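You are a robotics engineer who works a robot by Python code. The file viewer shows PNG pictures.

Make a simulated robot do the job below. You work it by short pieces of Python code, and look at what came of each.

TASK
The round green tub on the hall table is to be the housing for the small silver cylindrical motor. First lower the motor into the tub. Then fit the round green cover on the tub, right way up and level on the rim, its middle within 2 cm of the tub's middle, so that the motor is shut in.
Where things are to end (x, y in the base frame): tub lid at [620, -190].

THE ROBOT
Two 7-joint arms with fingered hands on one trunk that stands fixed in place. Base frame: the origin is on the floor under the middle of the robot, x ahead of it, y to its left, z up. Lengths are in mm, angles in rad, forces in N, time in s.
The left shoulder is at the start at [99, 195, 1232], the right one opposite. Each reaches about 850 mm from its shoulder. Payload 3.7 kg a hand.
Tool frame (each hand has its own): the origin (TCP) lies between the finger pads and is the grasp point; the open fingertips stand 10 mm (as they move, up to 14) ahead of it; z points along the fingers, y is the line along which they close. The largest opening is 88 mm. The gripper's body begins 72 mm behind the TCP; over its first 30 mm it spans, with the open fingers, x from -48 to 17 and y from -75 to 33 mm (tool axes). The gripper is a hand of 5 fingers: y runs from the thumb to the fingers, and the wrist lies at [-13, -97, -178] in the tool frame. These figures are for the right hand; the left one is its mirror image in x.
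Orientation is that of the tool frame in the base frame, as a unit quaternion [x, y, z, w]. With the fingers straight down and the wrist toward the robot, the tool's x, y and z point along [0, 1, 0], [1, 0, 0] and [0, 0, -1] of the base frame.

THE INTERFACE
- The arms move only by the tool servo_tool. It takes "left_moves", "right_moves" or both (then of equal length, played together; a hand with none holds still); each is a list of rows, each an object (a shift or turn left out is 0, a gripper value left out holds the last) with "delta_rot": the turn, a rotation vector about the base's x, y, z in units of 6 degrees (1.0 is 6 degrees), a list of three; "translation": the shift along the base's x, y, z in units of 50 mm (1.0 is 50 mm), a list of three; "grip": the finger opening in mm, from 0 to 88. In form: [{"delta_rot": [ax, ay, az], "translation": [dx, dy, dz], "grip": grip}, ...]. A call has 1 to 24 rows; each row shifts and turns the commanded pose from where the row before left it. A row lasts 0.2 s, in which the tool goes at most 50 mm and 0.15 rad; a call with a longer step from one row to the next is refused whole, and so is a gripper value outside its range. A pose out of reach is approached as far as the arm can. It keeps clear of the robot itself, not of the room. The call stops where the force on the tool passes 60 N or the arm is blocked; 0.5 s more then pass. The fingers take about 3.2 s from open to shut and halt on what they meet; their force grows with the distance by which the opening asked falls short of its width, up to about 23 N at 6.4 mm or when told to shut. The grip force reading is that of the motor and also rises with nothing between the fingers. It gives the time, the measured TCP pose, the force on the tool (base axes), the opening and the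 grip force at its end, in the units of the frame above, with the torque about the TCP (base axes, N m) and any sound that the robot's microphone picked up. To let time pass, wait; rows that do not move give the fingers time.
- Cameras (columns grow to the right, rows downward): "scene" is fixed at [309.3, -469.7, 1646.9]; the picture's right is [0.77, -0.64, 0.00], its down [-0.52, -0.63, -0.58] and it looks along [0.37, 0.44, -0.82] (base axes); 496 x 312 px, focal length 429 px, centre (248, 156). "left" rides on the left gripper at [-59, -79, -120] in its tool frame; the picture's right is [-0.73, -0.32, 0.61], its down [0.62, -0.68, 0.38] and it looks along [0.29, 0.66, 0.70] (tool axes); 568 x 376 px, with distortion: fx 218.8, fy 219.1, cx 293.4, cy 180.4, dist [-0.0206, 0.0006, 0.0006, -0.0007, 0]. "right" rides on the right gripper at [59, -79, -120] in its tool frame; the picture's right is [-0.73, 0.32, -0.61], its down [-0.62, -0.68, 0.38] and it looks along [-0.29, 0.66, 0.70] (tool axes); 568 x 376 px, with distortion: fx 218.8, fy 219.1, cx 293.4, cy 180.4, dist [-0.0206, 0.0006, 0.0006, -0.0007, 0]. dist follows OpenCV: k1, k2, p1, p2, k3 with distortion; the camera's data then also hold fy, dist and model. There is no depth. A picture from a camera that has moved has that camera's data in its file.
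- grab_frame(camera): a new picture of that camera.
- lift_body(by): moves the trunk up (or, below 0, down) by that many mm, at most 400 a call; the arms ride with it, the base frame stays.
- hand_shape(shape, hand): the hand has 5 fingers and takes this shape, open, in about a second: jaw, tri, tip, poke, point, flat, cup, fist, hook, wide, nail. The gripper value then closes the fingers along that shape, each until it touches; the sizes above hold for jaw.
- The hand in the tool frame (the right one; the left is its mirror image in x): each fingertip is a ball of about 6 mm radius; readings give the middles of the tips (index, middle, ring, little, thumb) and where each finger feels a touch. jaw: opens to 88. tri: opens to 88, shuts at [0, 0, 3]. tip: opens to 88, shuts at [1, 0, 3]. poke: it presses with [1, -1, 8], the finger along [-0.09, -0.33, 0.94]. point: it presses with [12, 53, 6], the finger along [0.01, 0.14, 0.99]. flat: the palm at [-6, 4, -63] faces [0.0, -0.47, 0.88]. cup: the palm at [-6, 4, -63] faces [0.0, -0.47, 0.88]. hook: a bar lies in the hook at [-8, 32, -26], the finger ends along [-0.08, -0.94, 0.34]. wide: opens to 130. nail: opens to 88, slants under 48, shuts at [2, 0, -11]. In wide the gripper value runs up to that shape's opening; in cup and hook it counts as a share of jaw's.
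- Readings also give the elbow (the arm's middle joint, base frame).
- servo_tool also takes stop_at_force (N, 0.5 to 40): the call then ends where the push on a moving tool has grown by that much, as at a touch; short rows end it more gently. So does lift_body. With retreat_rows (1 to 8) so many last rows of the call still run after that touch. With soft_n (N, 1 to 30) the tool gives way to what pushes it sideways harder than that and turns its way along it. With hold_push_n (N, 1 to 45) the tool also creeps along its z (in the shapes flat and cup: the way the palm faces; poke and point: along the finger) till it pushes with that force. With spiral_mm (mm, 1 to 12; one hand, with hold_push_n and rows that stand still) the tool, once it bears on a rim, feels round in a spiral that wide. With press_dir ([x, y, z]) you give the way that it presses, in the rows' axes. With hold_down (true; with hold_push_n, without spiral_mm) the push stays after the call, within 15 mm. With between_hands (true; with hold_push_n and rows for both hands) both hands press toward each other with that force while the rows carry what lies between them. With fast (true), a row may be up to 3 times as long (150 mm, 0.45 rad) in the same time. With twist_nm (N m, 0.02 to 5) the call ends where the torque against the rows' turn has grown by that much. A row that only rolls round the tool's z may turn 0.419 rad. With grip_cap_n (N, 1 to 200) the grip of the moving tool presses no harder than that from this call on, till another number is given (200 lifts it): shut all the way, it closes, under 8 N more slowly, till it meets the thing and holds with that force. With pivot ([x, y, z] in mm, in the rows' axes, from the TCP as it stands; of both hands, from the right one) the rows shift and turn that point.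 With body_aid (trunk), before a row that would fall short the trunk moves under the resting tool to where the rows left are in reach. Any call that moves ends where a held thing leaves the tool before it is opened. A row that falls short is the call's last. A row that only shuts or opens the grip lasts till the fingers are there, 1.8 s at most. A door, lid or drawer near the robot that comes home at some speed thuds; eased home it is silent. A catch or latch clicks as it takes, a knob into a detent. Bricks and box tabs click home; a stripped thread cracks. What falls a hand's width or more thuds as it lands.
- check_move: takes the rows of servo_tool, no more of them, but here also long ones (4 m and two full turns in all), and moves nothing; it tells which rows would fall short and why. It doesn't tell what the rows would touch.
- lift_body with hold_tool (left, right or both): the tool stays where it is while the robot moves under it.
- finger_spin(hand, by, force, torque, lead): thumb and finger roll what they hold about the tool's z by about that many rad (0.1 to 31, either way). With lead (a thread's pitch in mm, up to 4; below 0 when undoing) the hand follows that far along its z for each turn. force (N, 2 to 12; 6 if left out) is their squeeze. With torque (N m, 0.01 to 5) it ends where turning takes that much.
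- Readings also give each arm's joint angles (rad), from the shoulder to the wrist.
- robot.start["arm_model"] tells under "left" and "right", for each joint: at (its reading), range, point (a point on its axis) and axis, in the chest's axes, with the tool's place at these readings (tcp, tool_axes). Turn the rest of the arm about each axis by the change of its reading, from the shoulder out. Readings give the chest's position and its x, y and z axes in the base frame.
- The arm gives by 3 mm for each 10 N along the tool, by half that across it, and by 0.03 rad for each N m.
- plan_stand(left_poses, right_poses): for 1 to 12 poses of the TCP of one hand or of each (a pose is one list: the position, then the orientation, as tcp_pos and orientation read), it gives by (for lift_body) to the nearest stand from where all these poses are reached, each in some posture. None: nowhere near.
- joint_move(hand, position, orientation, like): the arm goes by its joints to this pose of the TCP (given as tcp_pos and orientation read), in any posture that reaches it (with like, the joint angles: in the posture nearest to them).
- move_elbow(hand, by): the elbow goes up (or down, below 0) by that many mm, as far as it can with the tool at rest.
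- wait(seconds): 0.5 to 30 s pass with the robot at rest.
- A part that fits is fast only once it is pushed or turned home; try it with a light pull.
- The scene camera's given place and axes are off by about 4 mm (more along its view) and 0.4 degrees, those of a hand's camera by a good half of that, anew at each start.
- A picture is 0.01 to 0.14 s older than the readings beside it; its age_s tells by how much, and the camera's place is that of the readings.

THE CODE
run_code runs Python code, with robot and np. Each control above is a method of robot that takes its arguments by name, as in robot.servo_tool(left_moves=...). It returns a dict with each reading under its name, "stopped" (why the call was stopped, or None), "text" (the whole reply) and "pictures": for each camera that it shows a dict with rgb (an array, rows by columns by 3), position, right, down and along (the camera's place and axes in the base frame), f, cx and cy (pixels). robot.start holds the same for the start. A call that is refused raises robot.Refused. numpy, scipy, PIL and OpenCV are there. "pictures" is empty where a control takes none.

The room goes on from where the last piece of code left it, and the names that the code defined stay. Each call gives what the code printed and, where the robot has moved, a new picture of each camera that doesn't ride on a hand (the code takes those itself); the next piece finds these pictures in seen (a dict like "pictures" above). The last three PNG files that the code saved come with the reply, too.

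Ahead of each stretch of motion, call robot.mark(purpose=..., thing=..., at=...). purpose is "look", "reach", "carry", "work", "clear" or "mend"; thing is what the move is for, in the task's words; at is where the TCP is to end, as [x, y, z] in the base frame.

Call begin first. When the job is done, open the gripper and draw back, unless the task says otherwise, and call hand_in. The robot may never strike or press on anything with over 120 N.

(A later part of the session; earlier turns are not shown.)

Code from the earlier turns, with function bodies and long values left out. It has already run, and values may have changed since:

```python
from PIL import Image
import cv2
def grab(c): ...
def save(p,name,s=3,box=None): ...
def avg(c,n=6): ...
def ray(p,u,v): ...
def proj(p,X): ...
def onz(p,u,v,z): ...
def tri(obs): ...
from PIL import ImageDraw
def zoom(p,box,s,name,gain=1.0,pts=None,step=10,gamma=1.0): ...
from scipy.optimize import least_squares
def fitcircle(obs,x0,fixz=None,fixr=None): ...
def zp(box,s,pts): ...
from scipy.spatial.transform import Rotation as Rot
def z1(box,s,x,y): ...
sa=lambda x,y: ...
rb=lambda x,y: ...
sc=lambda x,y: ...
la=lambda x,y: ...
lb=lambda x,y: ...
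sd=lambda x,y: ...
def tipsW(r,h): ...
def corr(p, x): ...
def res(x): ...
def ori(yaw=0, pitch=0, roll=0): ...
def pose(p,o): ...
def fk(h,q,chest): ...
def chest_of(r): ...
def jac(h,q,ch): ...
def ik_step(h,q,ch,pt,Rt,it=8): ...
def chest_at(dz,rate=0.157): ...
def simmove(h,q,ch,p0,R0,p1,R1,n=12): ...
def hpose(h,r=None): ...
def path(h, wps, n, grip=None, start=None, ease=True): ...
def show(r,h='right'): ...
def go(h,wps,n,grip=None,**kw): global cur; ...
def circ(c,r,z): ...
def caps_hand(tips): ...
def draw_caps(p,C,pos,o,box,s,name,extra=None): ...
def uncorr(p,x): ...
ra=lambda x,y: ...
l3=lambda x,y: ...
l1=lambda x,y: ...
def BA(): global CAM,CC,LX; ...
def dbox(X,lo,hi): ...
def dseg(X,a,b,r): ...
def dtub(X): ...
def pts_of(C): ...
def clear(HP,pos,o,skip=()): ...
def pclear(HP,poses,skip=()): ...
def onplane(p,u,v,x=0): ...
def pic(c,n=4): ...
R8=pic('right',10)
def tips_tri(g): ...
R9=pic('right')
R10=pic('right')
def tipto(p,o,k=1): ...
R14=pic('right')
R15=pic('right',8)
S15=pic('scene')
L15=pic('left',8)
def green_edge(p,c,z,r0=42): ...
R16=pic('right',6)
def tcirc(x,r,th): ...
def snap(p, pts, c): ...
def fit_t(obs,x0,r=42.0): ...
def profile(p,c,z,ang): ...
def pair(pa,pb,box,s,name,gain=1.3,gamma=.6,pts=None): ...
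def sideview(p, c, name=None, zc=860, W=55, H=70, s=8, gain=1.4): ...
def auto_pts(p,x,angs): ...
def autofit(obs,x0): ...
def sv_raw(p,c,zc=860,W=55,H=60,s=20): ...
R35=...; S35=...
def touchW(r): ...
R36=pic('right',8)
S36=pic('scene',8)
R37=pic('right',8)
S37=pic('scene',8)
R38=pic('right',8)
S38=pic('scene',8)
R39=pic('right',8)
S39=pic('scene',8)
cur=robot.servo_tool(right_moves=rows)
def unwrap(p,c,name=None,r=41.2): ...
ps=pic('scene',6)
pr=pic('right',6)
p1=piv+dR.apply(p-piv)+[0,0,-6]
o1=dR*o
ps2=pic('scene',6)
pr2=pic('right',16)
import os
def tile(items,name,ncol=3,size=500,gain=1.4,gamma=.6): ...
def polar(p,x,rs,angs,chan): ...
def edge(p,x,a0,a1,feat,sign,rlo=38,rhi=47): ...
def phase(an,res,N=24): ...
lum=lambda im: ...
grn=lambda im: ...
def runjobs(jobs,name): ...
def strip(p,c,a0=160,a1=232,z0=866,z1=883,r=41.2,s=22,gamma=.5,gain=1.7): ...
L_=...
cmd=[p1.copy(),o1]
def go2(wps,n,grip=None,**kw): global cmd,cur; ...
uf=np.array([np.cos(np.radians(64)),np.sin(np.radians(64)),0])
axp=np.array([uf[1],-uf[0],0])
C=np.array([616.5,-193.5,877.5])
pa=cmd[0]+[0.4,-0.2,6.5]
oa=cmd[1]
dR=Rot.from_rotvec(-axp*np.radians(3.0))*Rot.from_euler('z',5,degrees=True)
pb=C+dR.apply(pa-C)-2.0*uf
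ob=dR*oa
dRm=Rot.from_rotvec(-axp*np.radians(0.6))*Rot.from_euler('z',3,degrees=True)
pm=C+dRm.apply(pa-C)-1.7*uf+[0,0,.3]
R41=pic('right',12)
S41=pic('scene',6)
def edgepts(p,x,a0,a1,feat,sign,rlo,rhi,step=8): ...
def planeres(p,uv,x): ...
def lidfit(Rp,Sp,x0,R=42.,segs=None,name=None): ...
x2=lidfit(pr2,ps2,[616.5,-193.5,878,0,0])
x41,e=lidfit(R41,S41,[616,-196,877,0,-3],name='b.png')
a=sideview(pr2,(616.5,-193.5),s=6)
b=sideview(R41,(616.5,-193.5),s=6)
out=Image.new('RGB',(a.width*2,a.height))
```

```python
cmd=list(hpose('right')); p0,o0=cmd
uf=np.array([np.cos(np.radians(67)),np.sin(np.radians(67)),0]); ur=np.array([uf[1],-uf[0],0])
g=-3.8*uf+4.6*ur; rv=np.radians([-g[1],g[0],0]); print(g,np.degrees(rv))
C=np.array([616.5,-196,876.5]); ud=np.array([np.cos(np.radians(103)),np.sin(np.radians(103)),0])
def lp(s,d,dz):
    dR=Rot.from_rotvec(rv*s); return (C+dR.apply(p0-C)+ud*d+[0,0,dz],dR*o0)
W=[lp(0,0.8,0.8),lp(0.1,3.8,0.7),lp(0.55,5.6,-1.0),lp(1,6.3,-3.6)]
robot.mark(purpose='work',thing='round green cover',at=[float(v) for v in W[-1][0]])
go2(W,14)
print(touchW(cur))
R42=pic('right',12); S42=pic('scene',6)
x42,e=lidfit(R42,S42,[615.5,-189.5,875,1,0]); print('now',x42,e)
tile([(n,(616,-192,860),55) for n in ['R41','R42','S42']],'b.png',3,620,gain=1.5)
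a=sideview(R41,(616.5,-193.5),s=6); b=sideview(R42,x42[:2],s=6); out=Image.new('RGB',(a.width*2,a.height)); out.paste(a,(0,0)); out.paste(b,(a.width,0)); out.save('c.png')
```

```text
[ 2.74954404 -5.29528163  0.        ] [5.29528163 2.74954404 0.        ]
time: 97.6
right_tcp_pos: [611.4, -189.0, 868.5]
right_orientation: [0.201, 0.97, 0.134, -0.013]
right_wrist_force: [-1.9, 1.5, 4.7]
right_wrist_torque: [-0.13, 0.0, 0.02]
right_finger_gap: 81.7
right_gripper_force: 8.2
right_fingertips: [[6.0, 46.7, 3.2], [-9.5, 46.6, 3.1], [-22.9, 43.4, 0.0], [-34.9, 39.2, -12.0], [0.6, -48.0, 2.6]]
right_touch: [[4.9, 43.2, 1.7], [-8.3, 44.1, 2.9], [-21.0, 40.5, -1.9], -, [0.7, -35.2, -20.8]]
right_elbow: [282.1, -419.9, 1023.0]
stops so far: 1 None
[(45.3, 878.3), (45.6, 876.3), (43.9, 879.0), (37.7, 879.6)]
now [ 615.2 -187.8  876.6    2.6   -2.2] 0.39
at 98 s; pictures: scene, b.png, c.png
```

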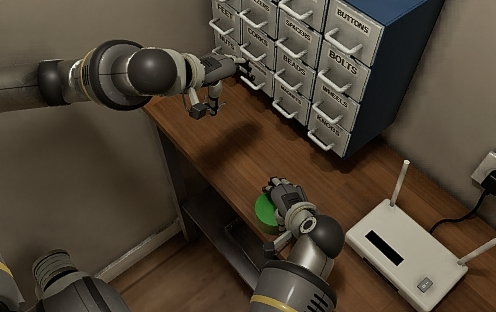

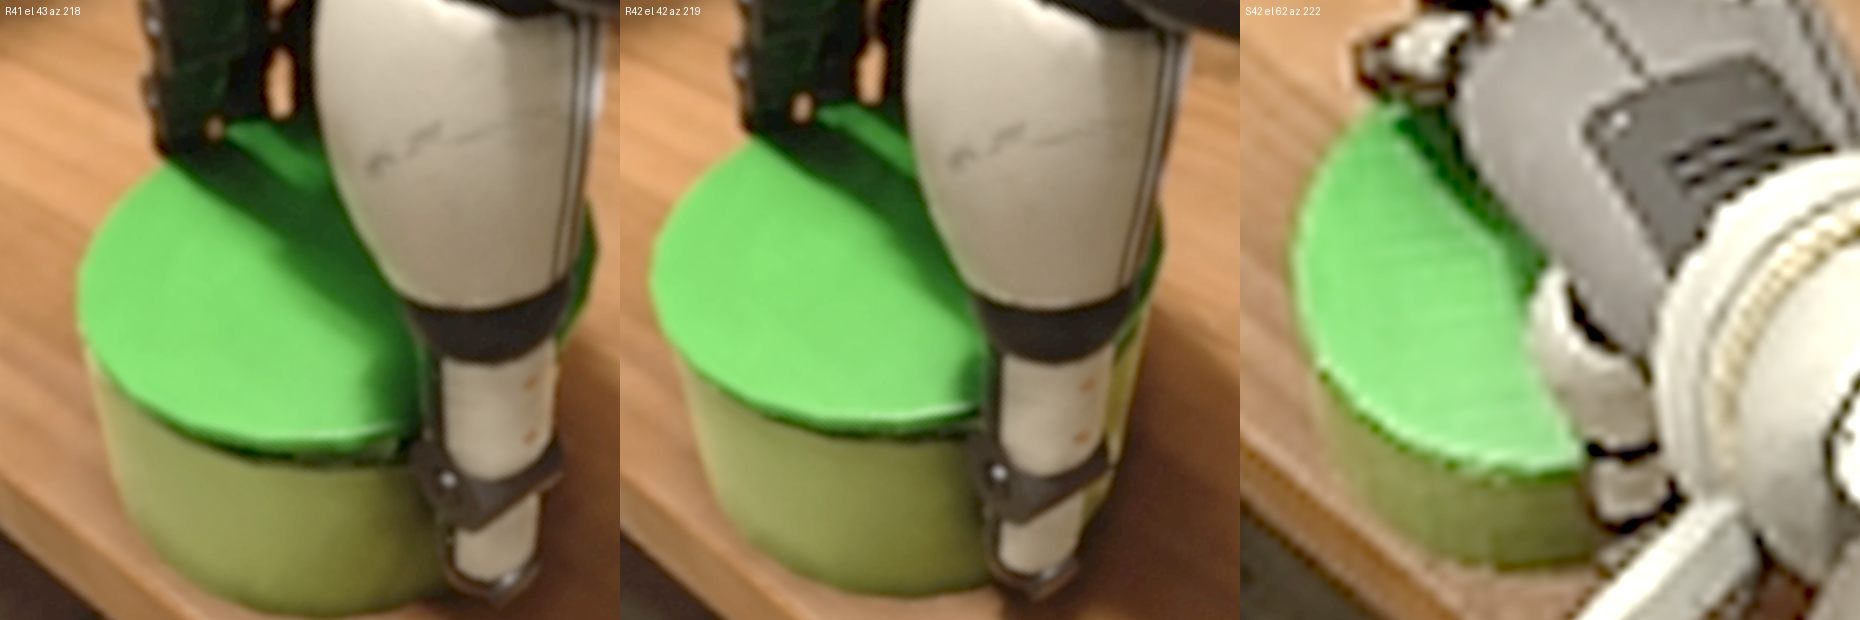

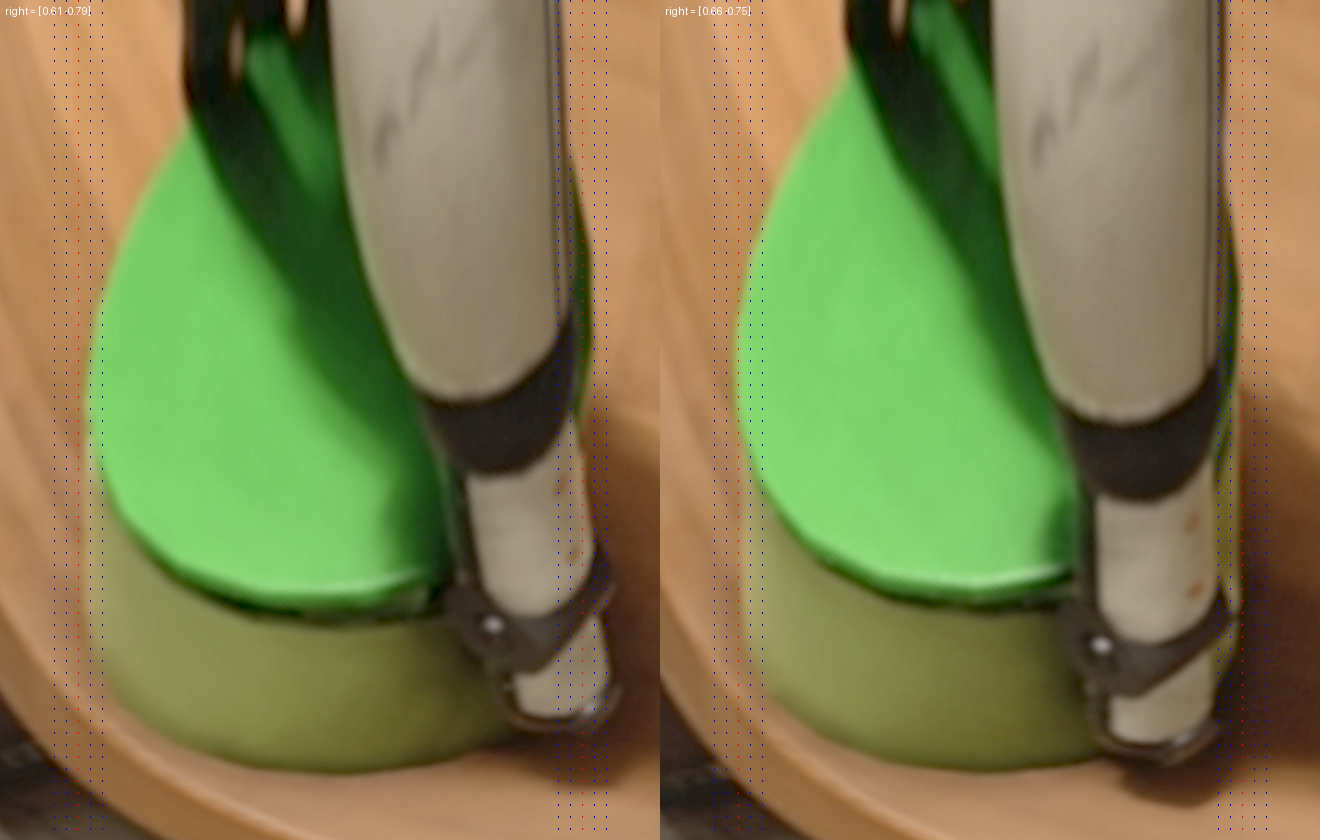

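```python
def tubfit(Rp,x0,R=41.2,name=None):
    x=np.array([x0[0],x0[1],831.5,0,0.])
    az=np.degrees(np.arctan2(Rp['position'][1]-x[1],Rp['position'][0]-x[0]))%360
    f2=lambda im:np.log(im[...,1].clip(1)+5)-np.log(im[...,0].clip(1)+5)
    for w in (4,3,2):
        uv=edgepts(Rp,x,az-62,az+14,f2,-1,R-w,R+w,4)
        s=least_squares(lambda d:planeres(Rp,uv,x+np.r_[d,0,0,0])[1]-R,np.zeros(2),loss='soft_l1',f_scale=.3); x[:2]+=s.x
    return x[:2].round(1),s.fun.std().round(2)
for nm,Rp,Sp,x0 in [('R35',R35,S35,[616,-193,877,3,4]),('R36',R36,S36,[616,-193,877,3,4]),('R37',R37,S37,[616,-193,877,3,4]),('R38',R38,S38,[616,-193,877,3,4]),('R39',R39,S39,[616,-193,879,3,4]),('pr2',pr2,ps2,[616.5,-193.5,878,0,0]),('R41',R41,S41,x41),('R42',R42,S42,x42)]:
    l,e=lidfit(Rp,Sp,x0,R=41.5); t_,e2=tubfit(Rp,x0); print(nm,l,e,t_,e2,'offset',(l[:2]-t_).round(1))
strip(R42,(614.5,-189),150,240,864,888,s=16,gamma=.7)[0].save('c.png')
runjobs([('lid near',R42,x42,165,222,lum,-1,40,44),('rim',R42,[614.5,-189,870.5,0,0],190,228,lum,1,39,44),('bottom',R42,[614.5,-189,831,0,0],185,230,lum,1,39,44)],'a.png')
```

```text
R35 [ 608.9 -198.9  891.4    6.7   -1.4] 0.57 [ 616.  -192.9] 0.29 offset [-7.1 -6. ]
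R36 [ 616.3 -191.9  878.8    4.     5.4] 0.3 [ 617.7 -191. ] 0.13 offset [-1.4 -0.9]
R37 [ 617.2 -190.9  878.6    6.5    6.2] 0.4 [ 618.  -190.3] 0.16 offset [-0.8 -0.6]
R38 [ 617.5 -191.4  878.5    5.4    5.3] 0.39 [ 618.1 -191. ] 0.17 offset [-0.6 -0.4]
R39 [ 617.7 -191.4  879.1    5.8    3. ] 0.49 [ 618.9 -192.9] 0.22 offset [-1.2  1.5]
pr2 [ 616.4 -192.9  879.2    2.4    0.9] 0.46 [ 616.4 -193.2] 0.33 offset [0.  0.3]
R41 [ 616.  -196.1  877.4    3.7   -5.6] 0.49 [ 615.8 -195.2] 0.23 offset [ 0.2 -0.9]
R42 [ 614.2 -188.5  877.2    2.2   -1.9] 0.4 [ 614.8 -187.6] 0.16 offset [-0.6 -0.9]
lid near 42.15 [(20, (0.078, 6.1)), (24, (0.11, 9.8)), (28, (0.094, 10.4)), (32, (0.046, 7.9))]
rim 40.27 [(20, (0.108, 6.2)), (24, (0.12, 9.6)), (28, (0.08, 12.2)), (32, (0.012, 4.2))]
bottom 40.86 [(20, (0.104, 6.4)), (24, (0.144, 10.0)), (28, (0.104, 12.3)), (32, (0.022, 1.5))]
at 98 s; pictures: c.png, a.png
```

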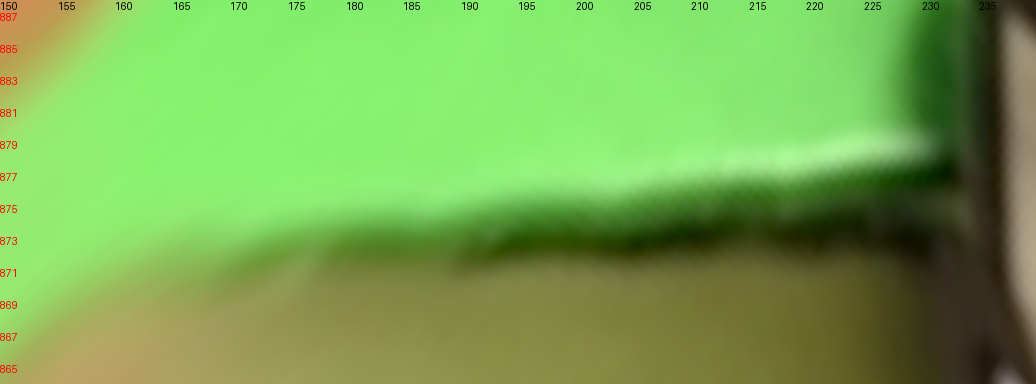

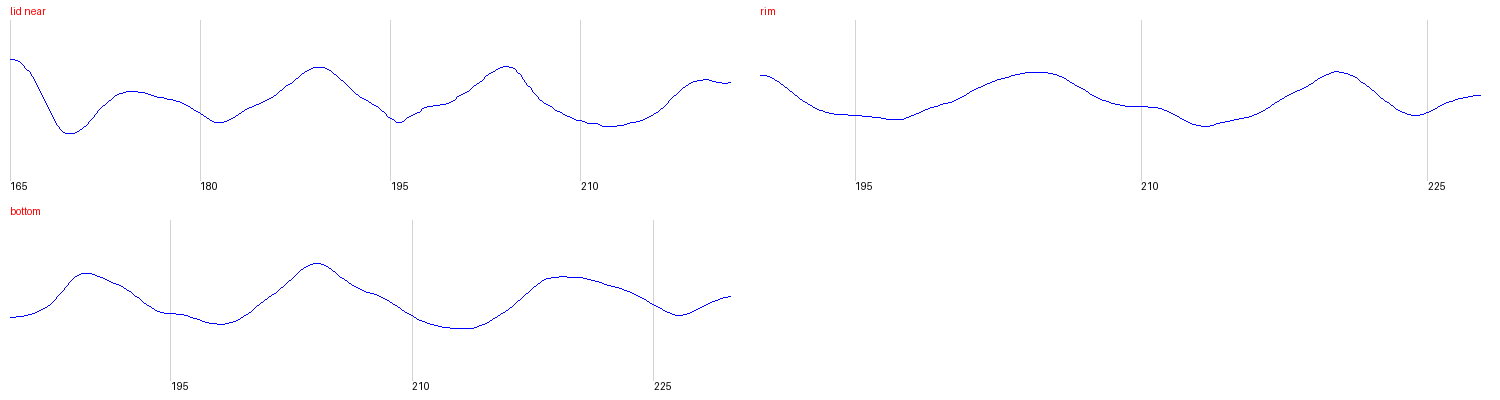

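```python
p0,o0=hpose('right')
robot.mark(purpose='work',thing='round green cover',at=[float(v) for v in p0+[0,0,-5]])
rows=[{'delta_rot':[float(v) for v in uf*0.5/6],'grip':66} for _ in range(4)]+[{'grip':66} for _ in range(8)]
cur=robot.servo_tool(right_moves=rows,hold_push_n=20,press_dir=[0,0,-1],grip_cap_n=16,pivot=[3,0,4])
show(cur); TC=np.array([614.5,-188.3]); print(touchW(cur))
R43=pic('right',12); S43=pic('scene',6)
x43,e=lidfit(R43,S43,[614.5,-188.5,876,1,0],R=41.5); print('now',x43,e,tubfit(R43,x43))
tile([(n,(615,-189,860),55) for n in ['R42','R43','S43']],'b.png',3,620,gain=1.5)
strip(R43,(614.5,-189),150,240,864,888,s=16,gamma=.7)[0].save('c.png')
```

```text
time: 100.1
right_tcp_pos: [611.5, -190.6, 862.7]
right_orientation: [0.204, 0.969, 0.14, -0.027]
right_wrist_force: [-2.6, -2.9, 19.1]
right_mean force: [-3.3, -1.97, 18.65]
right_wrist_torque: [-0.18, 0.04, 0.06]
right_finger_gap: 81.7
right_gripper_force: 15.8
right_shape: wide
right_fingertips: [[7.3, 49.1, 2.2], [-9.5, 48.2, 2.7], [-22.9, 43.4, 0.0], [-34.9, 39.2, -12.0], [0.4, -43.0, 3.2]]
right_touch: [[6.0, 44.4, -0.3], [-9.0, 44.9, -0.7], [-21.2, 42.1, -4.5], -, [1.7, -33.4, -24.1]]
right_joint angles: [0.878, 0.775, -0.695, 1.419, 1.744, -1.07, -0.97]
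right_elbow: [289.7, -411.9, 1020.6]
right joints allow a turn about the tool's z of: [3.665, -2.094]
trunk travel left (down, up): [-224.0, 191.0]
chest position: [98.3, 0.6, 1209.5]
chest axes: [[0.9733, 0.0, -0.2296], [0.0, 1.0, -0.0002], [0.2296, 0.0002, 0.9733]]
stops so far: 1
[(40.0, 875.2), (40.7, 874.1), (41.8, 875.6), (41.9, 877.3)]
now [ 614.5 -188.8  875.7    2.4   -2.1] 0.55 (array([ 614.4, -188.2]), np.float64(0.19))
at 100 s; pictures: scene, b.png, c.png
```

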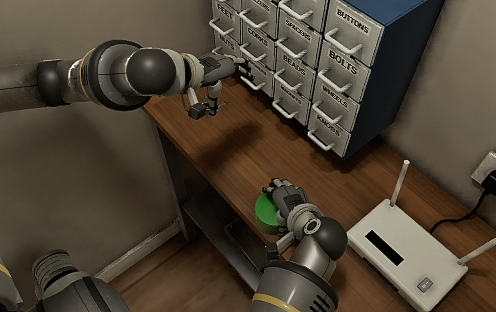

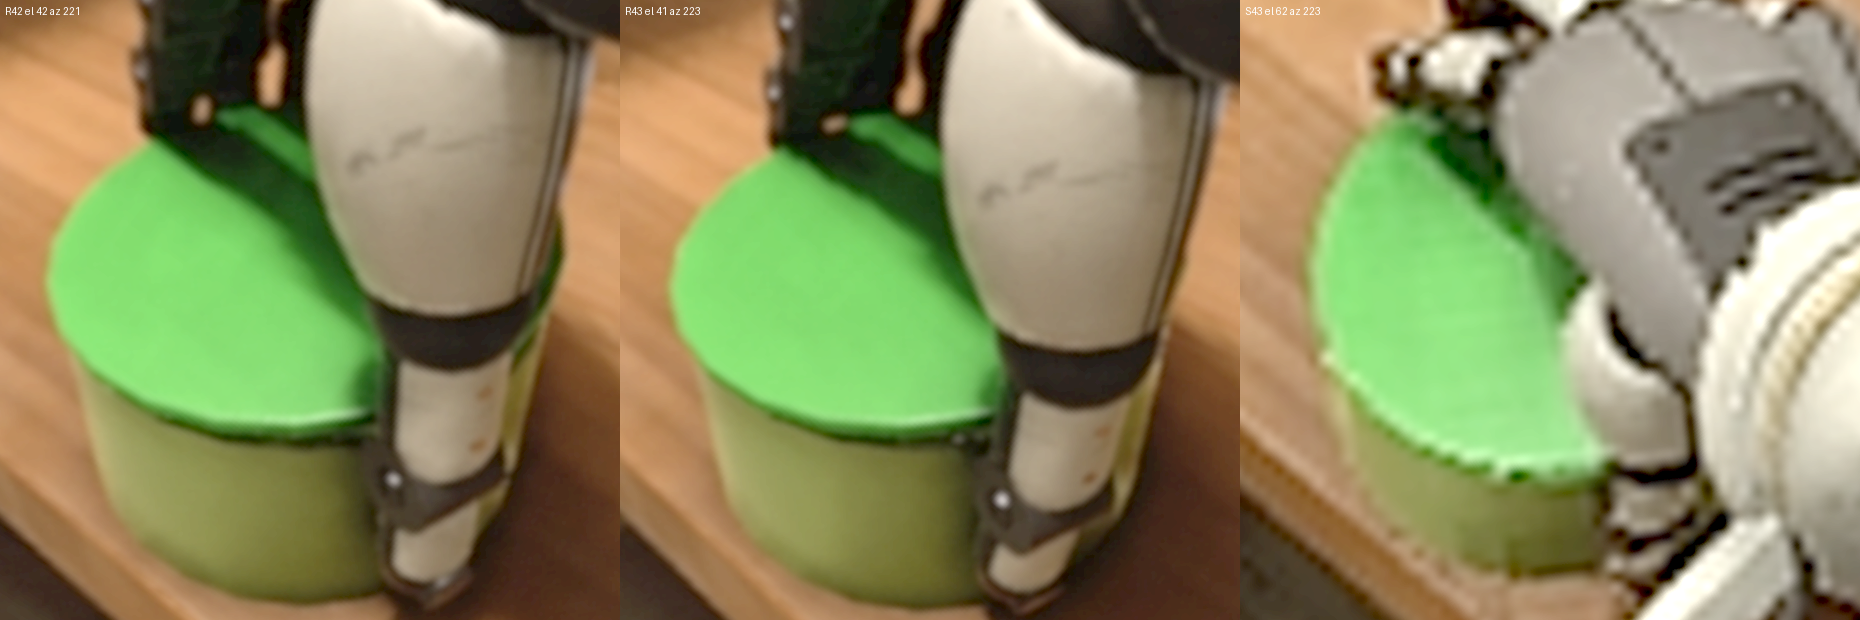

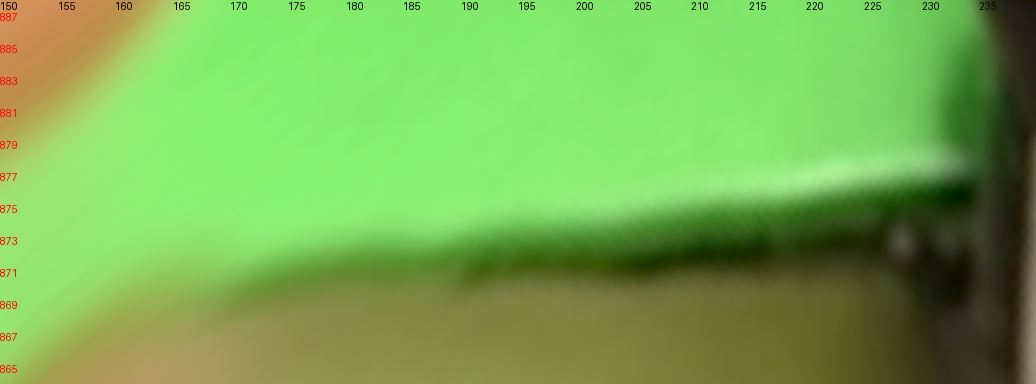

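```python
def vplane(p,c,W=16,z0=828,z1=880,s=14,gamma=.7,gain=1.3):
    o=p['position']; d=np.r_[np.array(c)-o[:2],0]; d/=np.linalg.norm(d); r=np.array([d[1],-d[0],0])
    A,Z=np.meshgrid(np.arange(-W,W,1/s),np.arange(z1,z0,-1/s)); X=np.r_[c,0]+A[...,None]*r+Z[...,None]*np.array([0,0,1.])
    uv=proj(p,X.reshape(-1,3)).reshape(*A.shape,2).astype(np.float32); im=cv2.remap(p['rgb'],uv[...,0],uv[...,1],cv2.INTER_CUBIC)
    im=Image.fromarray(np.clip((im/255.)**gamma*255*gain,0,255).astype(np.uint8)); dr=ImageDraw.Draw(im)
    for z in range(z0+2,z1,2): dr.text((0,(z1-z)*s-5),str(z),fill='yellow'); dr.line([W*s-40,(z1-z)*s,W*s-32,(z1-z)*s],fill='red')
    return im
def row(ims,name):
    out=Image.new('RGB',(sum(i.width for i in ims),max(i.height for i in ims))); x=0
    for i in ims: out.paste(i,(x,0)); x+=i.width
    out.save(name)
from scipy import ndimage as ndi
def discpts(p,X):
    u,v=proj(p,np.array(X,float)[None])[0]; im=cv2.resize(p['rgb'],None,fx=6,fy=6,interpolation=cv2.INTER_CUBIC).astype(float)
    b=im[...,2]; U,V=int((u+.5)*6),int((v+.5)*6); th=0.6*np.percentile(b[V-25:V+25,U-25:U+25],70)
    lab,_=ndi.label(b>th); l=np.bincount(lab[V-25:V+25,U-25:U+25].ravel())[1:].argmax()+1
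    c=cv2.convexHull(max(cv2.findContours((lab==l).astype(np.uint8),cv2.RETR_EXTERNAL,cv2.CHAIN_APPROX_NONE)[0],key=len))[:,0]
    return (c+.5)/6-.5
obs=[(p,discpts(p,(619,-195.5,858))) for p in (R10,R14)]
s=least_squares(lambda x:np.concatenate([planeres(p,uv,np.r_[x[:3],0,0])[1]-x[3] for p,uv in obs]),[619,-195.5,858,10]); print(s.x,s.fun.std()); M=s.x
row([vplane(R10,M[:2]),vplane(R14,M[:2]),vplane(R8,M[:2]),vplane(R9,M[:2])],'a.png')
```

```text
[ 617.55755884 -196.27764559  858.36075836    9.46861664] 0.34113224654842833
at 100 s; pictures: a.png
```

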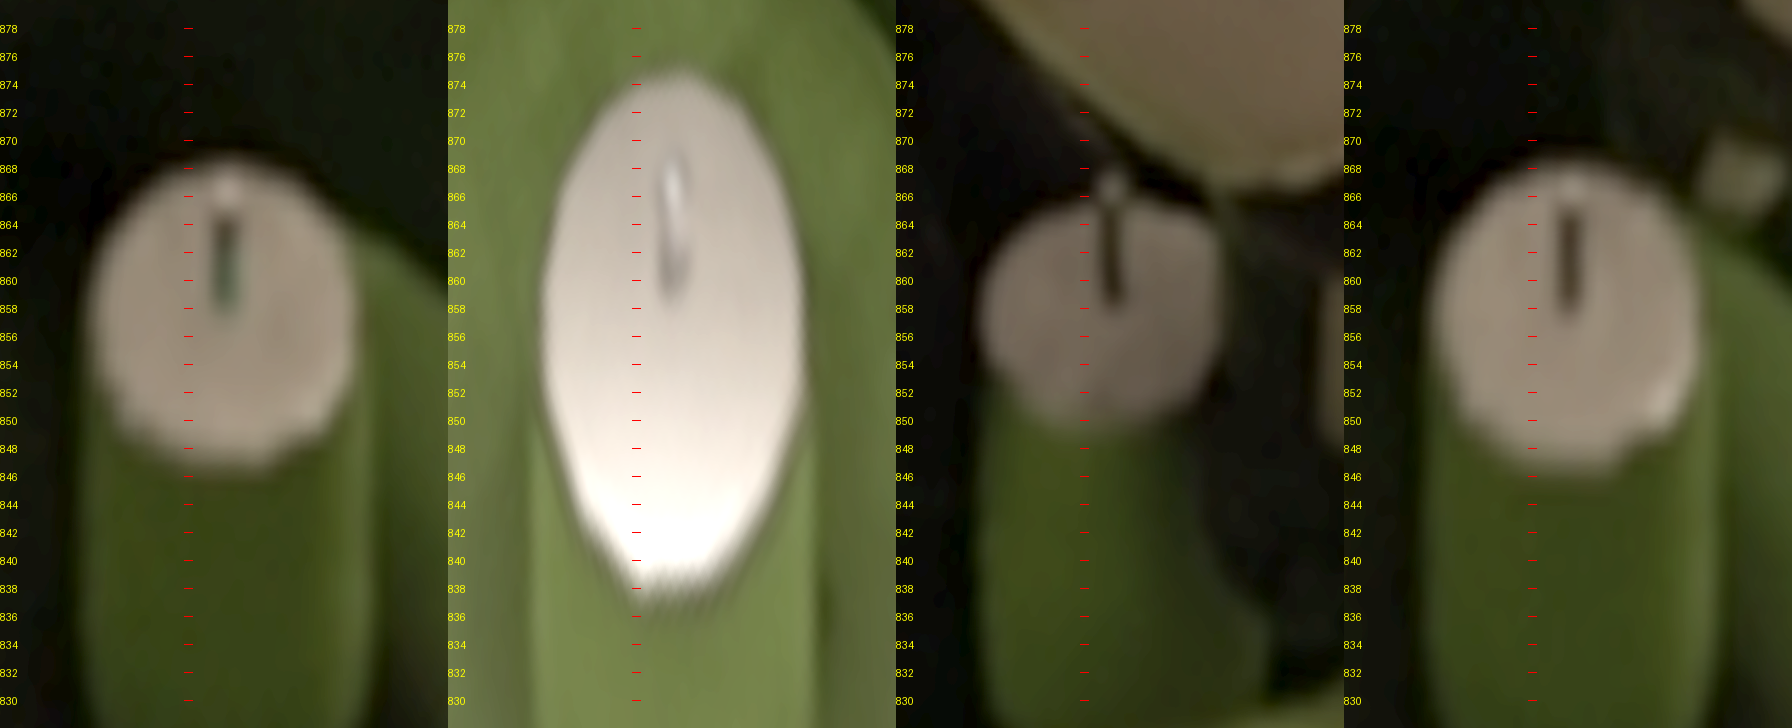

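```python
def multifit(segs,x0,R0=41.5,freeR=True,tilt=False,ws=(5,3,2,2)):
    x=np.array(x0,float); R=R0
    for w in ws:
        obs=[(p,edgepts(p,x,a0,a1,f,-1,R-w,R+w)) for p,a0,a1,f in segs]
        def f(d):
            xx=x+np.r_[d[:3],d[3:5]*tilt]; return np.r_[np.concatenate([planeres(p,uv,xx)[1]-(R+d[5]*freeR) for p,uv in obs]),1e-3*d]
        s=least_squares(f,np.zeros(6),loss='soft_l1',f_scale=.3); x=x+np.r_[s.x[:3],s.x[3:5]*tilt]; R+=s.x[5]*freeR
    return x.round(1),round(R,2),s.fun.std().round(2)
x0=[710,-248,839,0,0]
ims=[]
for nm in ['R15','R16','R14','S15','L15','L16']:
    im=polar(globals()[nm],x0,np.arange(32,52,.1),np.arange(0,360,.25),None); im=Image.fromarray(np.clip((np.clip(im,0,255)/255)**.6*255*1.5,0,255).astype(np.uint8)); d=ImageDraw.Draw(im)
    for a in range(0,360,15): d.text((a*4,0),str(a),fill='white')
    for r in range(34,52,4): d.text((0,(r-32)*10-5),str(r),fill='white')
    ims.append(im)
out=Image.new('RGB',(1440,200*len(ims)))
for i,im in enumerate(ims): out.paste(im,(0,200*i))
out.save('a.png')
txt=open('printed.txt').read(); print(len(txt)); print(os.listdir('pics')[:10])
```

```text
0
['147_right.json', '136_right.png', '220_scene.json', '001_scene.png', '371_right.json', '576_scene.json', '909_right.json', '544_left.json', '021_right.json', '558_scene.png']
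at 100 s; pictures: a.png
```

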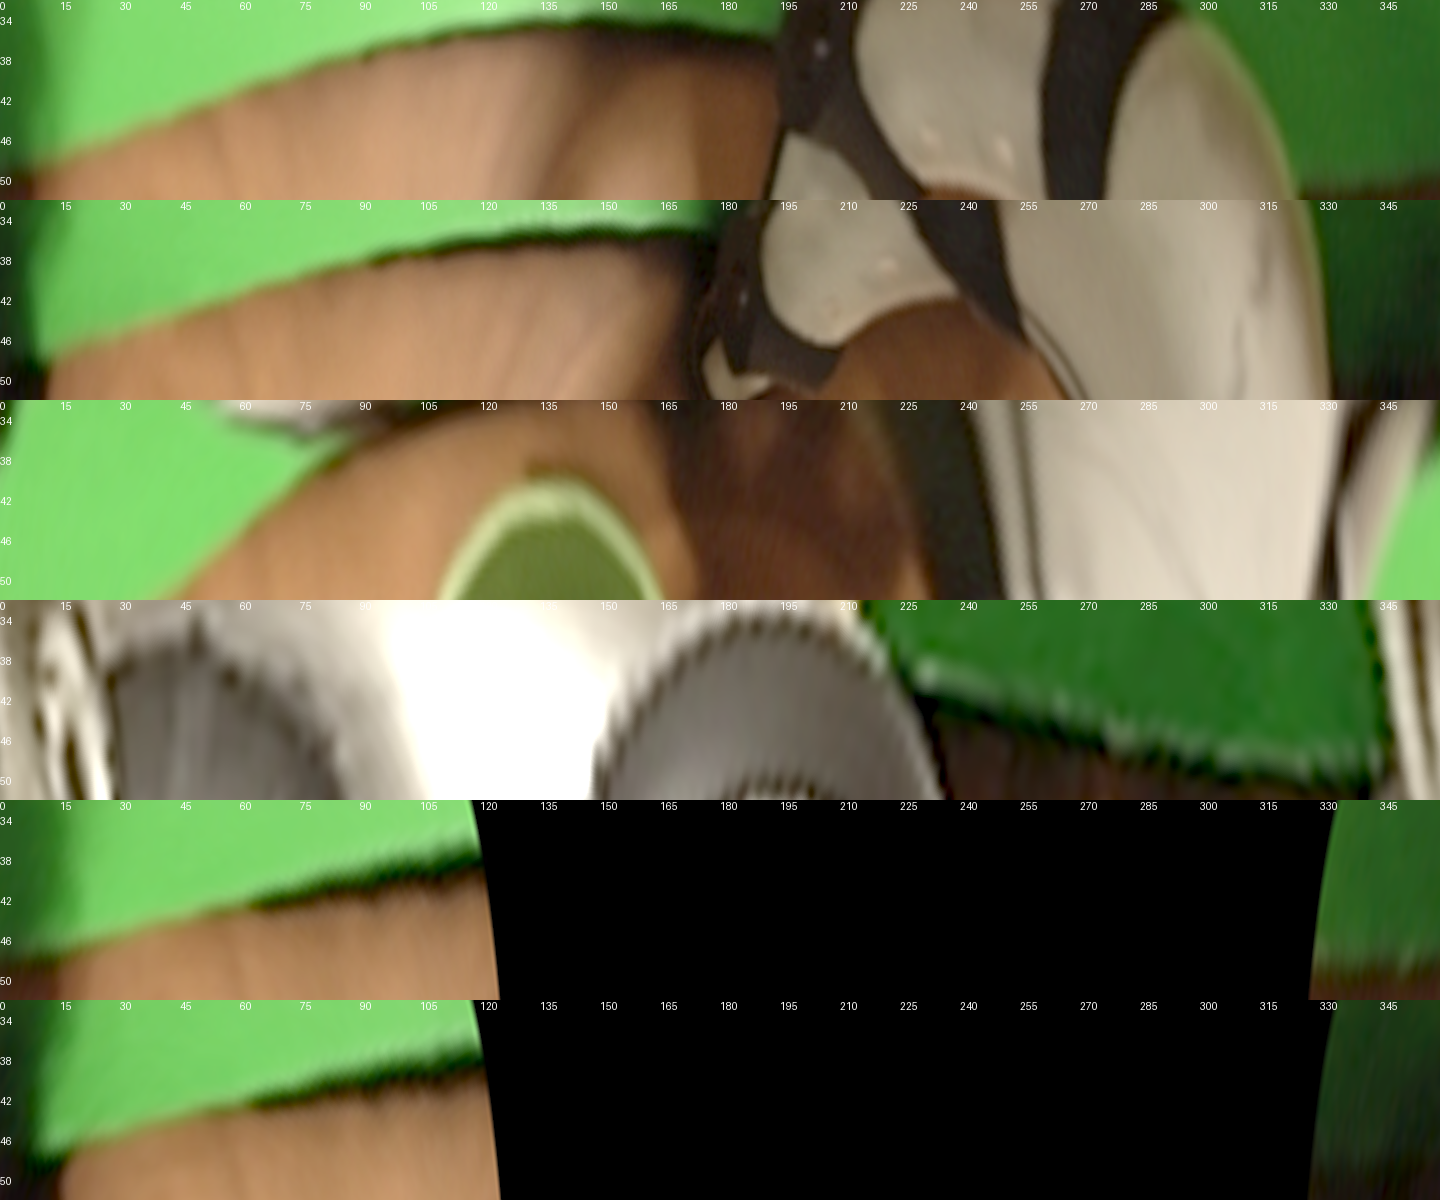

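```python
x0=[717,-251.5,839,0,0]
segs=[(R15,-35,70,grn),(R15,85,188,lum),(R16,12,70,grn),(R16,90,170,lum),(L15,-25,55,grn),(L15,70,115,lum),(S15,235,340,grn)]
print(multifit(segs,x0)); print(multifit(segs[:4],x0)); print(multifit(segs[:2],x0,41.5,False)); print(multifit(segs[:2],x0,41.2,False)); print(multifit(segs[2:4],x0,41.5,False));print(multifit(segs,x0,tilt=True))
# the tub's foot and rim with the same means
f2=lambda im:np.log(im[...,1].clip(1)+5)-np.log(im[...,0].clip(1)+5)
print('rim',multifit([(R10,-130,60,f2),(R14,-60,140,f2),(R14,150,235,lum),(R10,90,190,lum),(R16,-60,45,f2)],[619.3,-189.2,870.2,0,0],41.2,ws=(2,1.5,1.5)))
print('foot',multifit([(R10,85,190,f2),(R8,85,190,f2),(R14,165,222,f2)],[619.3,-189.2,831,0,0],41.0,False,ws=(2,1.5,1.5)))
```

```text
(array([ 717.1, -251.5,  838.5,    0. ,    0. ]), np.float64(41.56), np.float64(0.59))
(array([ 718.9, -253.8,  835.5,    0. ,    0. ]), np.float64(43.08), np.float64(0.31))
(array([ 716.4, -251.9,  840.9,    0. ,    0. ]), np.float64(41.5), np.float64(0.15))
(array([ 715.9, -251.4,  842. ,    0. ,    0. ]), np.float64(41.2), np.float64(0.15))
(array([ 715.7, -251.3,  840.1,    0. ,    0. ]), np.float64(41.5), np.float64(0.16))
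(array([ 7.179e+02, -2.514e+02,  8.367e+02,  3.300e+00, -8.000e-01]), np.float64(40.95), np.float64(0.52))
rim (array([ 620.1, -189.2,  870.4,    0. ,    0. ]), np.float64(40.77), np.float64(0.59))
foot (array([ 622.9, -194. ,  819.5,    0. ,    0. ]), np.float64(41.0), np.float64(0.59))
at 100 s; pictures: none, as the robot has not moved
```

```python
p0,o0=hpose('right')
tgt=p0+[4,-4,38]
robot.mark(purpose='clear',thing='round green cover',at=[float(v) for v in tgt])
rows=[{'translation':[0,0,2.5/50]},{'translation':[0,0,2.5/50]}]+[{'translation':[0,0,0.3/50],'grip':102} for _ in range(6)]
r2,_=path('right',[(p0+[0,0,14],o0),(tgt,ori(66,10,0))],6,102)
cur=robot.servo_tool(right_moves=rows+r2); show(cur)
R44=pic('right',12); S44=pic('scene',8)
tile([(n,(615,-189,860),55) for n in ['R43','R44','S44']],'b.png',3,620,gain=1.5)
strip(R44,(614.5,-188.5),140,270,864,888,s=14,gamma=.7)[0].save('c.png')
print(tubfit(R44,(614.5,-188.5)))
```

```text
time: 104.2
right_tcp_pos: [616.2, -193.2, 896.5]
right_orientation: [0.204, 0.975, 0.086, 0.013]
right_wrist_force: [-0.4, 0.8, -0.6]
right_wrist_torque: [0.03, 0.0, 0.01]
right_finger_gap: 102.4
right_gripper_force: 0.0
right_shape: wide
right_fingertips: [[4.9, 56.0, -1.7], [-8.4, 57.3, -0.7], [-23.1, 57.6, -3.6], [-36.4, 52.5, -20.4], [0.1, -57.5, -3.4]]
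right_joint angles: [0.937, 0.833, -0.724, 1.562, 1.6, -1.073, -0.815]
right_elbow: [292.7, -428.7, 1036.9]
right joints allow a turn about the tool's z of: [3.316, -2.443]
trunk travel left (down, up): [-225.0, 191.0]
chest position: [99.2, 0.3, 1209.3]
chest axes: [[0.9729, 0.0, -0.2312], [0.0, 1.0, -0.0001], [0.2312, 0.0001, 0.9729]]
stops so far: 1
(array([ 616.1, -186.3]), np.float64(0.23))
at 104 s; pictures: scene, b.png, c.png
```

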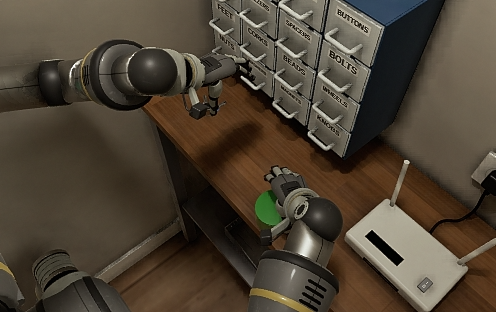

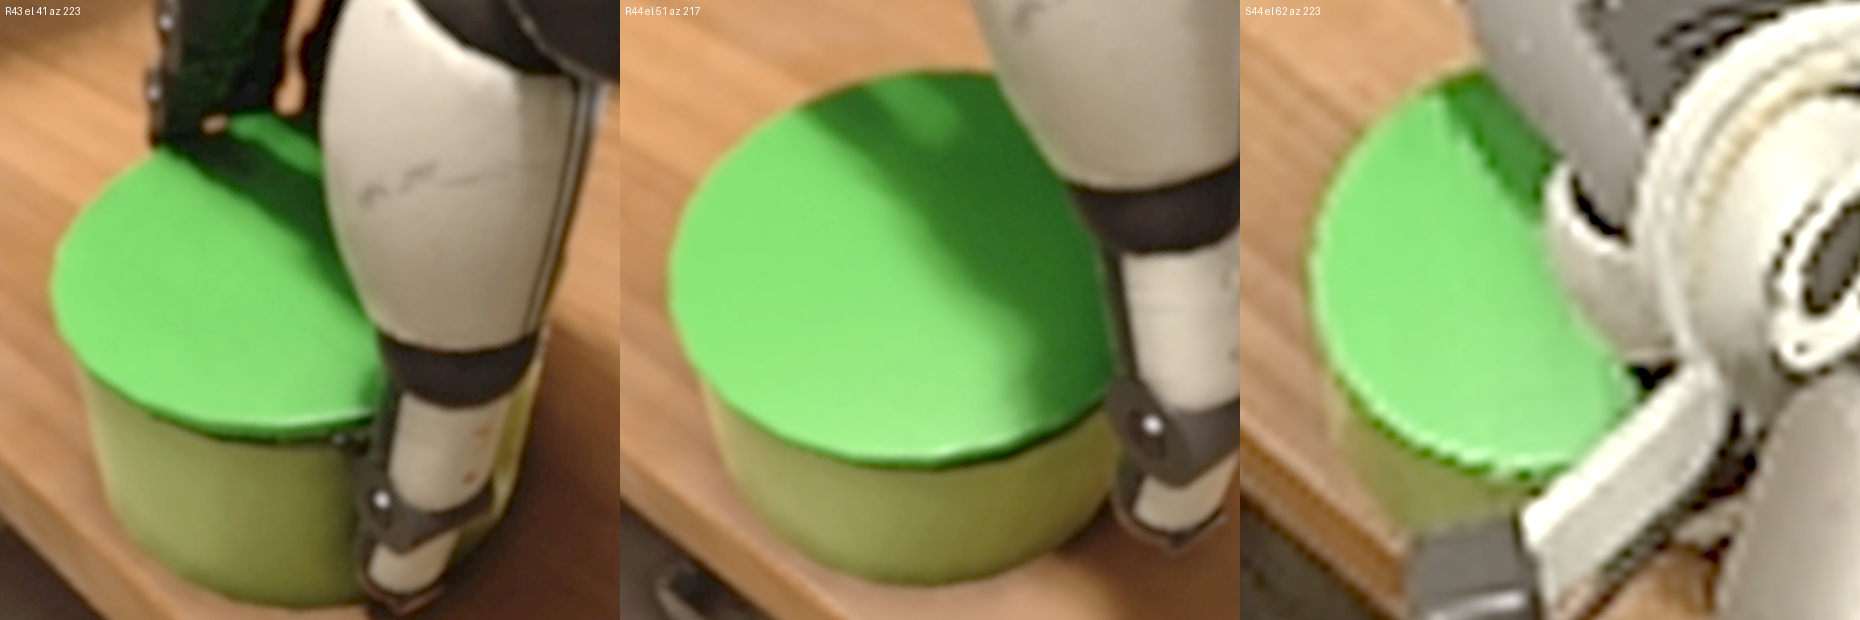

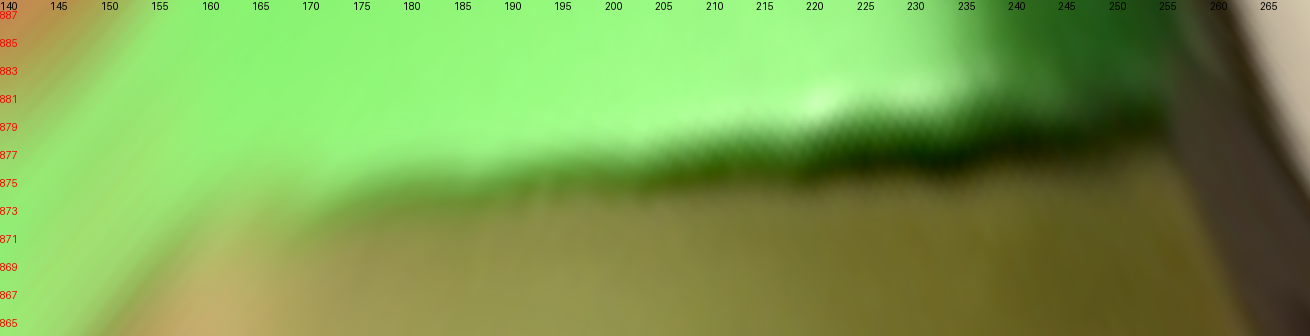

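```python
segs=[(R44,25,160,grn),(R44,170,252,lum),(S44,65,165,grn),(S44,175,222,lum)]
x0=[615.5,-187.5,876,1,-2]
print(multifit(segs,x0,41.5,False,True)); print(multifit(segs,x0,41.5,True,True)); print(multifit(segs[:2],x0,41.5,False,True))
segs=[(R35,15,145,grn),(R35,155,235,lum),(S35,110,165,grn),(S35,175,205,lum)]
x0=[615.8,-193.1,876,3,4]
print('old',multifit(segs,x0,41.5,False,True,ws=(3,2,2))); print(multifit(segs[:2],x0,41.5,False,True,ws=(3,2,2)))
print('table',multifit([(R15,-35,70,grn),(R15,85,188,lum)],[717,-251.5,839,0,0],41.5,False,True))
a=sideview(R44,(615.5,-187.5),s=7); a.save('a.png')
```

```text
(array([ 613.8, -189.1,  881. ,    3. ,   -4.1]), np.float64(41.5), np.float64(0.43))
(array([ 613.6, -188.9,  880.8,    3.3,   -3.7]), np.float64(41.2), np.float64(0.43))
(array([ 613.7, -188.7,  880.6,    3.4,   -4.2]), np.float64(41.5), np.float64(0.17))
old (array([ 616.1, -192.3,  875.6,    3.8,    6.9]), np.float64(41.5), np.float64(0.42))
(array([ 614.1, -193.8,  878.7,    2.7,    5.3]), np.float64(41.5), np.float64(0.23))
table (array([ 7.166e+02, -2.520e+02,  8.401e+02,  7.000e-01,  4.000e-01]), np.float64(41.5), np.float64(0.14))
at 104 s; pictures: a.png
```

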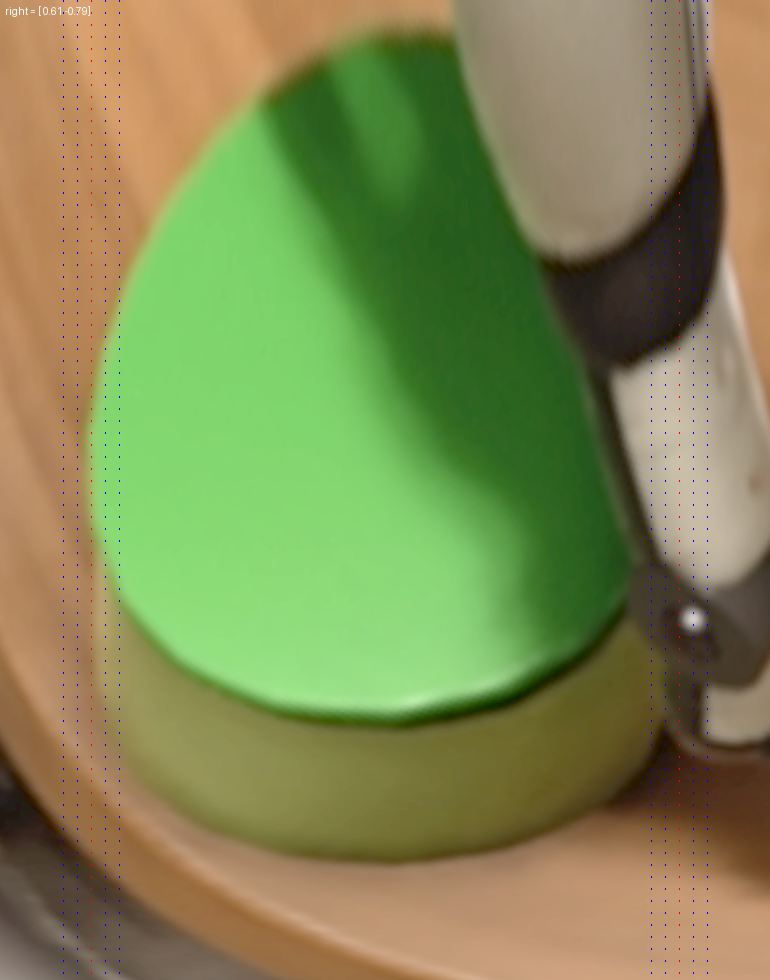

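```python
def greenok(p,uv_in,uv_out):
    g=lambda uv:cv2.remap(p['rgb'].astype(np.float32),uv[None,:,0].astype(np.float32),uv[None,:,1].astype(np.float32),cv2.INTER_LINEAR)[0]
    a=g(uv_in); b=g(uv_out); return (a[:,1]>1.7*a[:,0])&(a[:,1]>14)&(b[:,0]>22)
def both(p,c0,z0=877,t0=(0,0)):
    x=np.array([c0[0],c0[1],z0,*t0],float); R=41.5
    az=np.degrees(np.arctan2(p['position'][1]-x[1],p['position'][0]-x[0]))%360
    for w in (4,3,2,2):
        U=[]
        for a0,a1,f in ((az+58,az+302,grn),(az-48,az+48,lum)):
            an,r,_=edge(p,x,a0,a1,f,-1,R-w,R+w); an=an[::6]; r=r[::6]; P=lambda rr,da=0:proj(p,tcirc(x,rr,np.radians(an+da)))
            ok=greenok(p,P(r-4,4),P(r+4.5,4))&greenok(p,P(r-4,-4),P(r+4.5,-4)); U.append(P(r)[ok])
        uv=np.concatenate(U)
        s=least_squares(lambda d:planeres(p,uv,x+d)[1]-R,np.zeros(5),loss='cauchy',f_scale=.4); x=x+s.x
    t_,e2=tubfit(p,c0)
    # slide the lid along its view ray till it is over the tub
    o=p['position']; d=x[:3]-o; k=((t_-o[:2])@d[:2])/(d[:2]@d[:2]); X=o+d*k
    return x.round(1),len(uv),np.median(abs(s.fun)).round(2),t_,e2,'zc %.1f'%X[2]
for n in list(range(20,45))+['pr2']:
    p=globals()['R%d'%n if n!='pr2' else n]
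    c0=(619,-190) if n!='pr2' and n<27 else (617,-191.5)
    if n in (42,43,44): c0=(615,-188)
    if n==41: c0=(616,-195)
    try: print(n,*both(p,c0))
    except Exception as e: print(n,e)
```

```text
20 [ 619.6 -188.7  878.9    2.     2.9] 93 0.09 [ 619.5 -191.9] 0.51 zc 876.7
21 [ 616.7 -189.9  878.     3.4    5.1] 97 0.07 [ 616.9 -192.8] 0.49 zc 875.8
22 [ 617.6 -190.2  873.9    5.1    6.6] 87 0.08 [ 615.1 -192.7] 0.47 zc 874.6
23 [ 616.3 -190.   876.1    4.1    4.9] 135 0.13 [ 614.7 -192.6] 0.61 zc 875.7
24 [ 6.154e+02 -1.889e+02  8.804e+02  2.300e+00 -6.000e-01] 127 0.14 [ 613.6 -193.1] 0.72 zc 878.4
25 [ 6.147e+02 -1.901e+02  8.805e+02  2.700e+00 -8.000e-01] 123 0.13 [ 613. -194.] 0.57 zc 878.7
26 [ 6.146e+02 -1.901e+02  8.796e+02  2.400e+00 -1.000e-01] 126 0.14 [ 613.4 -193.4] 0.48 zc 877.9
27 [ 6.147e+02 -1.906e+02  8.791e+02  1.000e+00  8.000e-01] 124 0.1 [ 614.3 -193.9] 0.59 zc 876.9
28 [ 615.2 -191.   877.8    1.9    2.3] 124 0.09 [ 614.2 -194. ] 0.29 zc 876.4
29 [ 616.  -190.8  879.     3.5    5.7] 124 0.1 [ 616.4 -193.6] 0.56 zc 876.2
30 [ 615.  -185.2  881.9    2.4    5.4] 113 0.15 [ 614.8 -191.9] 1.06 zc 877.5
31 [ 614.3 -188.5  882.6    2.9    5.4] 106 0.14 [ 619.9 -188.3] 1.14 zc 880.1
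32 [ 615.1 -192.5  876.9    3.4    5.5] 126 0.11 [ 614.5 -195.3] 0.37 zc 875.0
33 [ 616.2 -193.2  879.     1.     1.2] 131 0.1 [ 615.8 -196.4] 0.41 zc 876.8
34 [ 615.8 -193.5  878.1    1.6    2.3] 125 0.08 [ 615.3 -196.2] 0.38 zc 876.6
35 [ 614.1 -193.9  878.9    2.5    5.4] 126 0.11 [ 616.  -192.9] 0.28 zc 876.5
36 [ 611.6 -197.6  886.2    3.4    2.2] 82 0.07 [ 617.7 -191. ] 0.13 zc 879.3
37 [ 612.8 -195.7  883.4    5.3    3.7] 80 0.06 [ 618.  -190.3] 0.16 zc 878.7
38 [ 612.1 -197.9  884.1    4.5    2.8] 77 0.06 [ 618.1 -191. ] 0.17 zc 879.2
39 [ 613.9 -196.2  883.6    5.4    1.2] 81 0.07 [ 618.9 -192.9] 0.21 zc 880.0
40 [ 6.126e+02 -1.978e+02  8.881e+02  6.500e+00  3.000e-01] 85 0.07 [ 619.1 -194.1] 0.11 zc 883.6
41 [ 610.  -204.8  888.6    4.2   -9.4] 73 0.08 [ 615.8 -195.2] 0.23 zc 880.6
42 [ 610.9 -193.4  883.6    3.6   -4.8] 81 0.09 [ 614.8 -187.6] 0.16 zc 878.6
43 [ 611.  -194.   882.3    4.    -5.5] 79 0.11 [ 614.4 -188.2] 0.19 zc 877.7
44 [ 613.8 -188.5  880.2    3.5   -4.1] 147 0.11 [ 616.1 -186.3] 0.23 zc 876.8
numpy/_core/fromnumeric.py:3860: RuntimeWarning: Mean of empty slice.
  return _methods._mean(a, axis=axis, dtype=dtype,
numpy/_core/_methods.py:144: RuntimeWarning: invalid value encountered in scalar divide
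  ret = ret.dtype.type(ret / rcount)
pr2 [ 545.  -282.5  977.5   -5.1  -34.9] 0 nan [ 616.4 -193.1] 0.33 zc 980.7
at 104 s; pictures: none, as the robot has not moved
```

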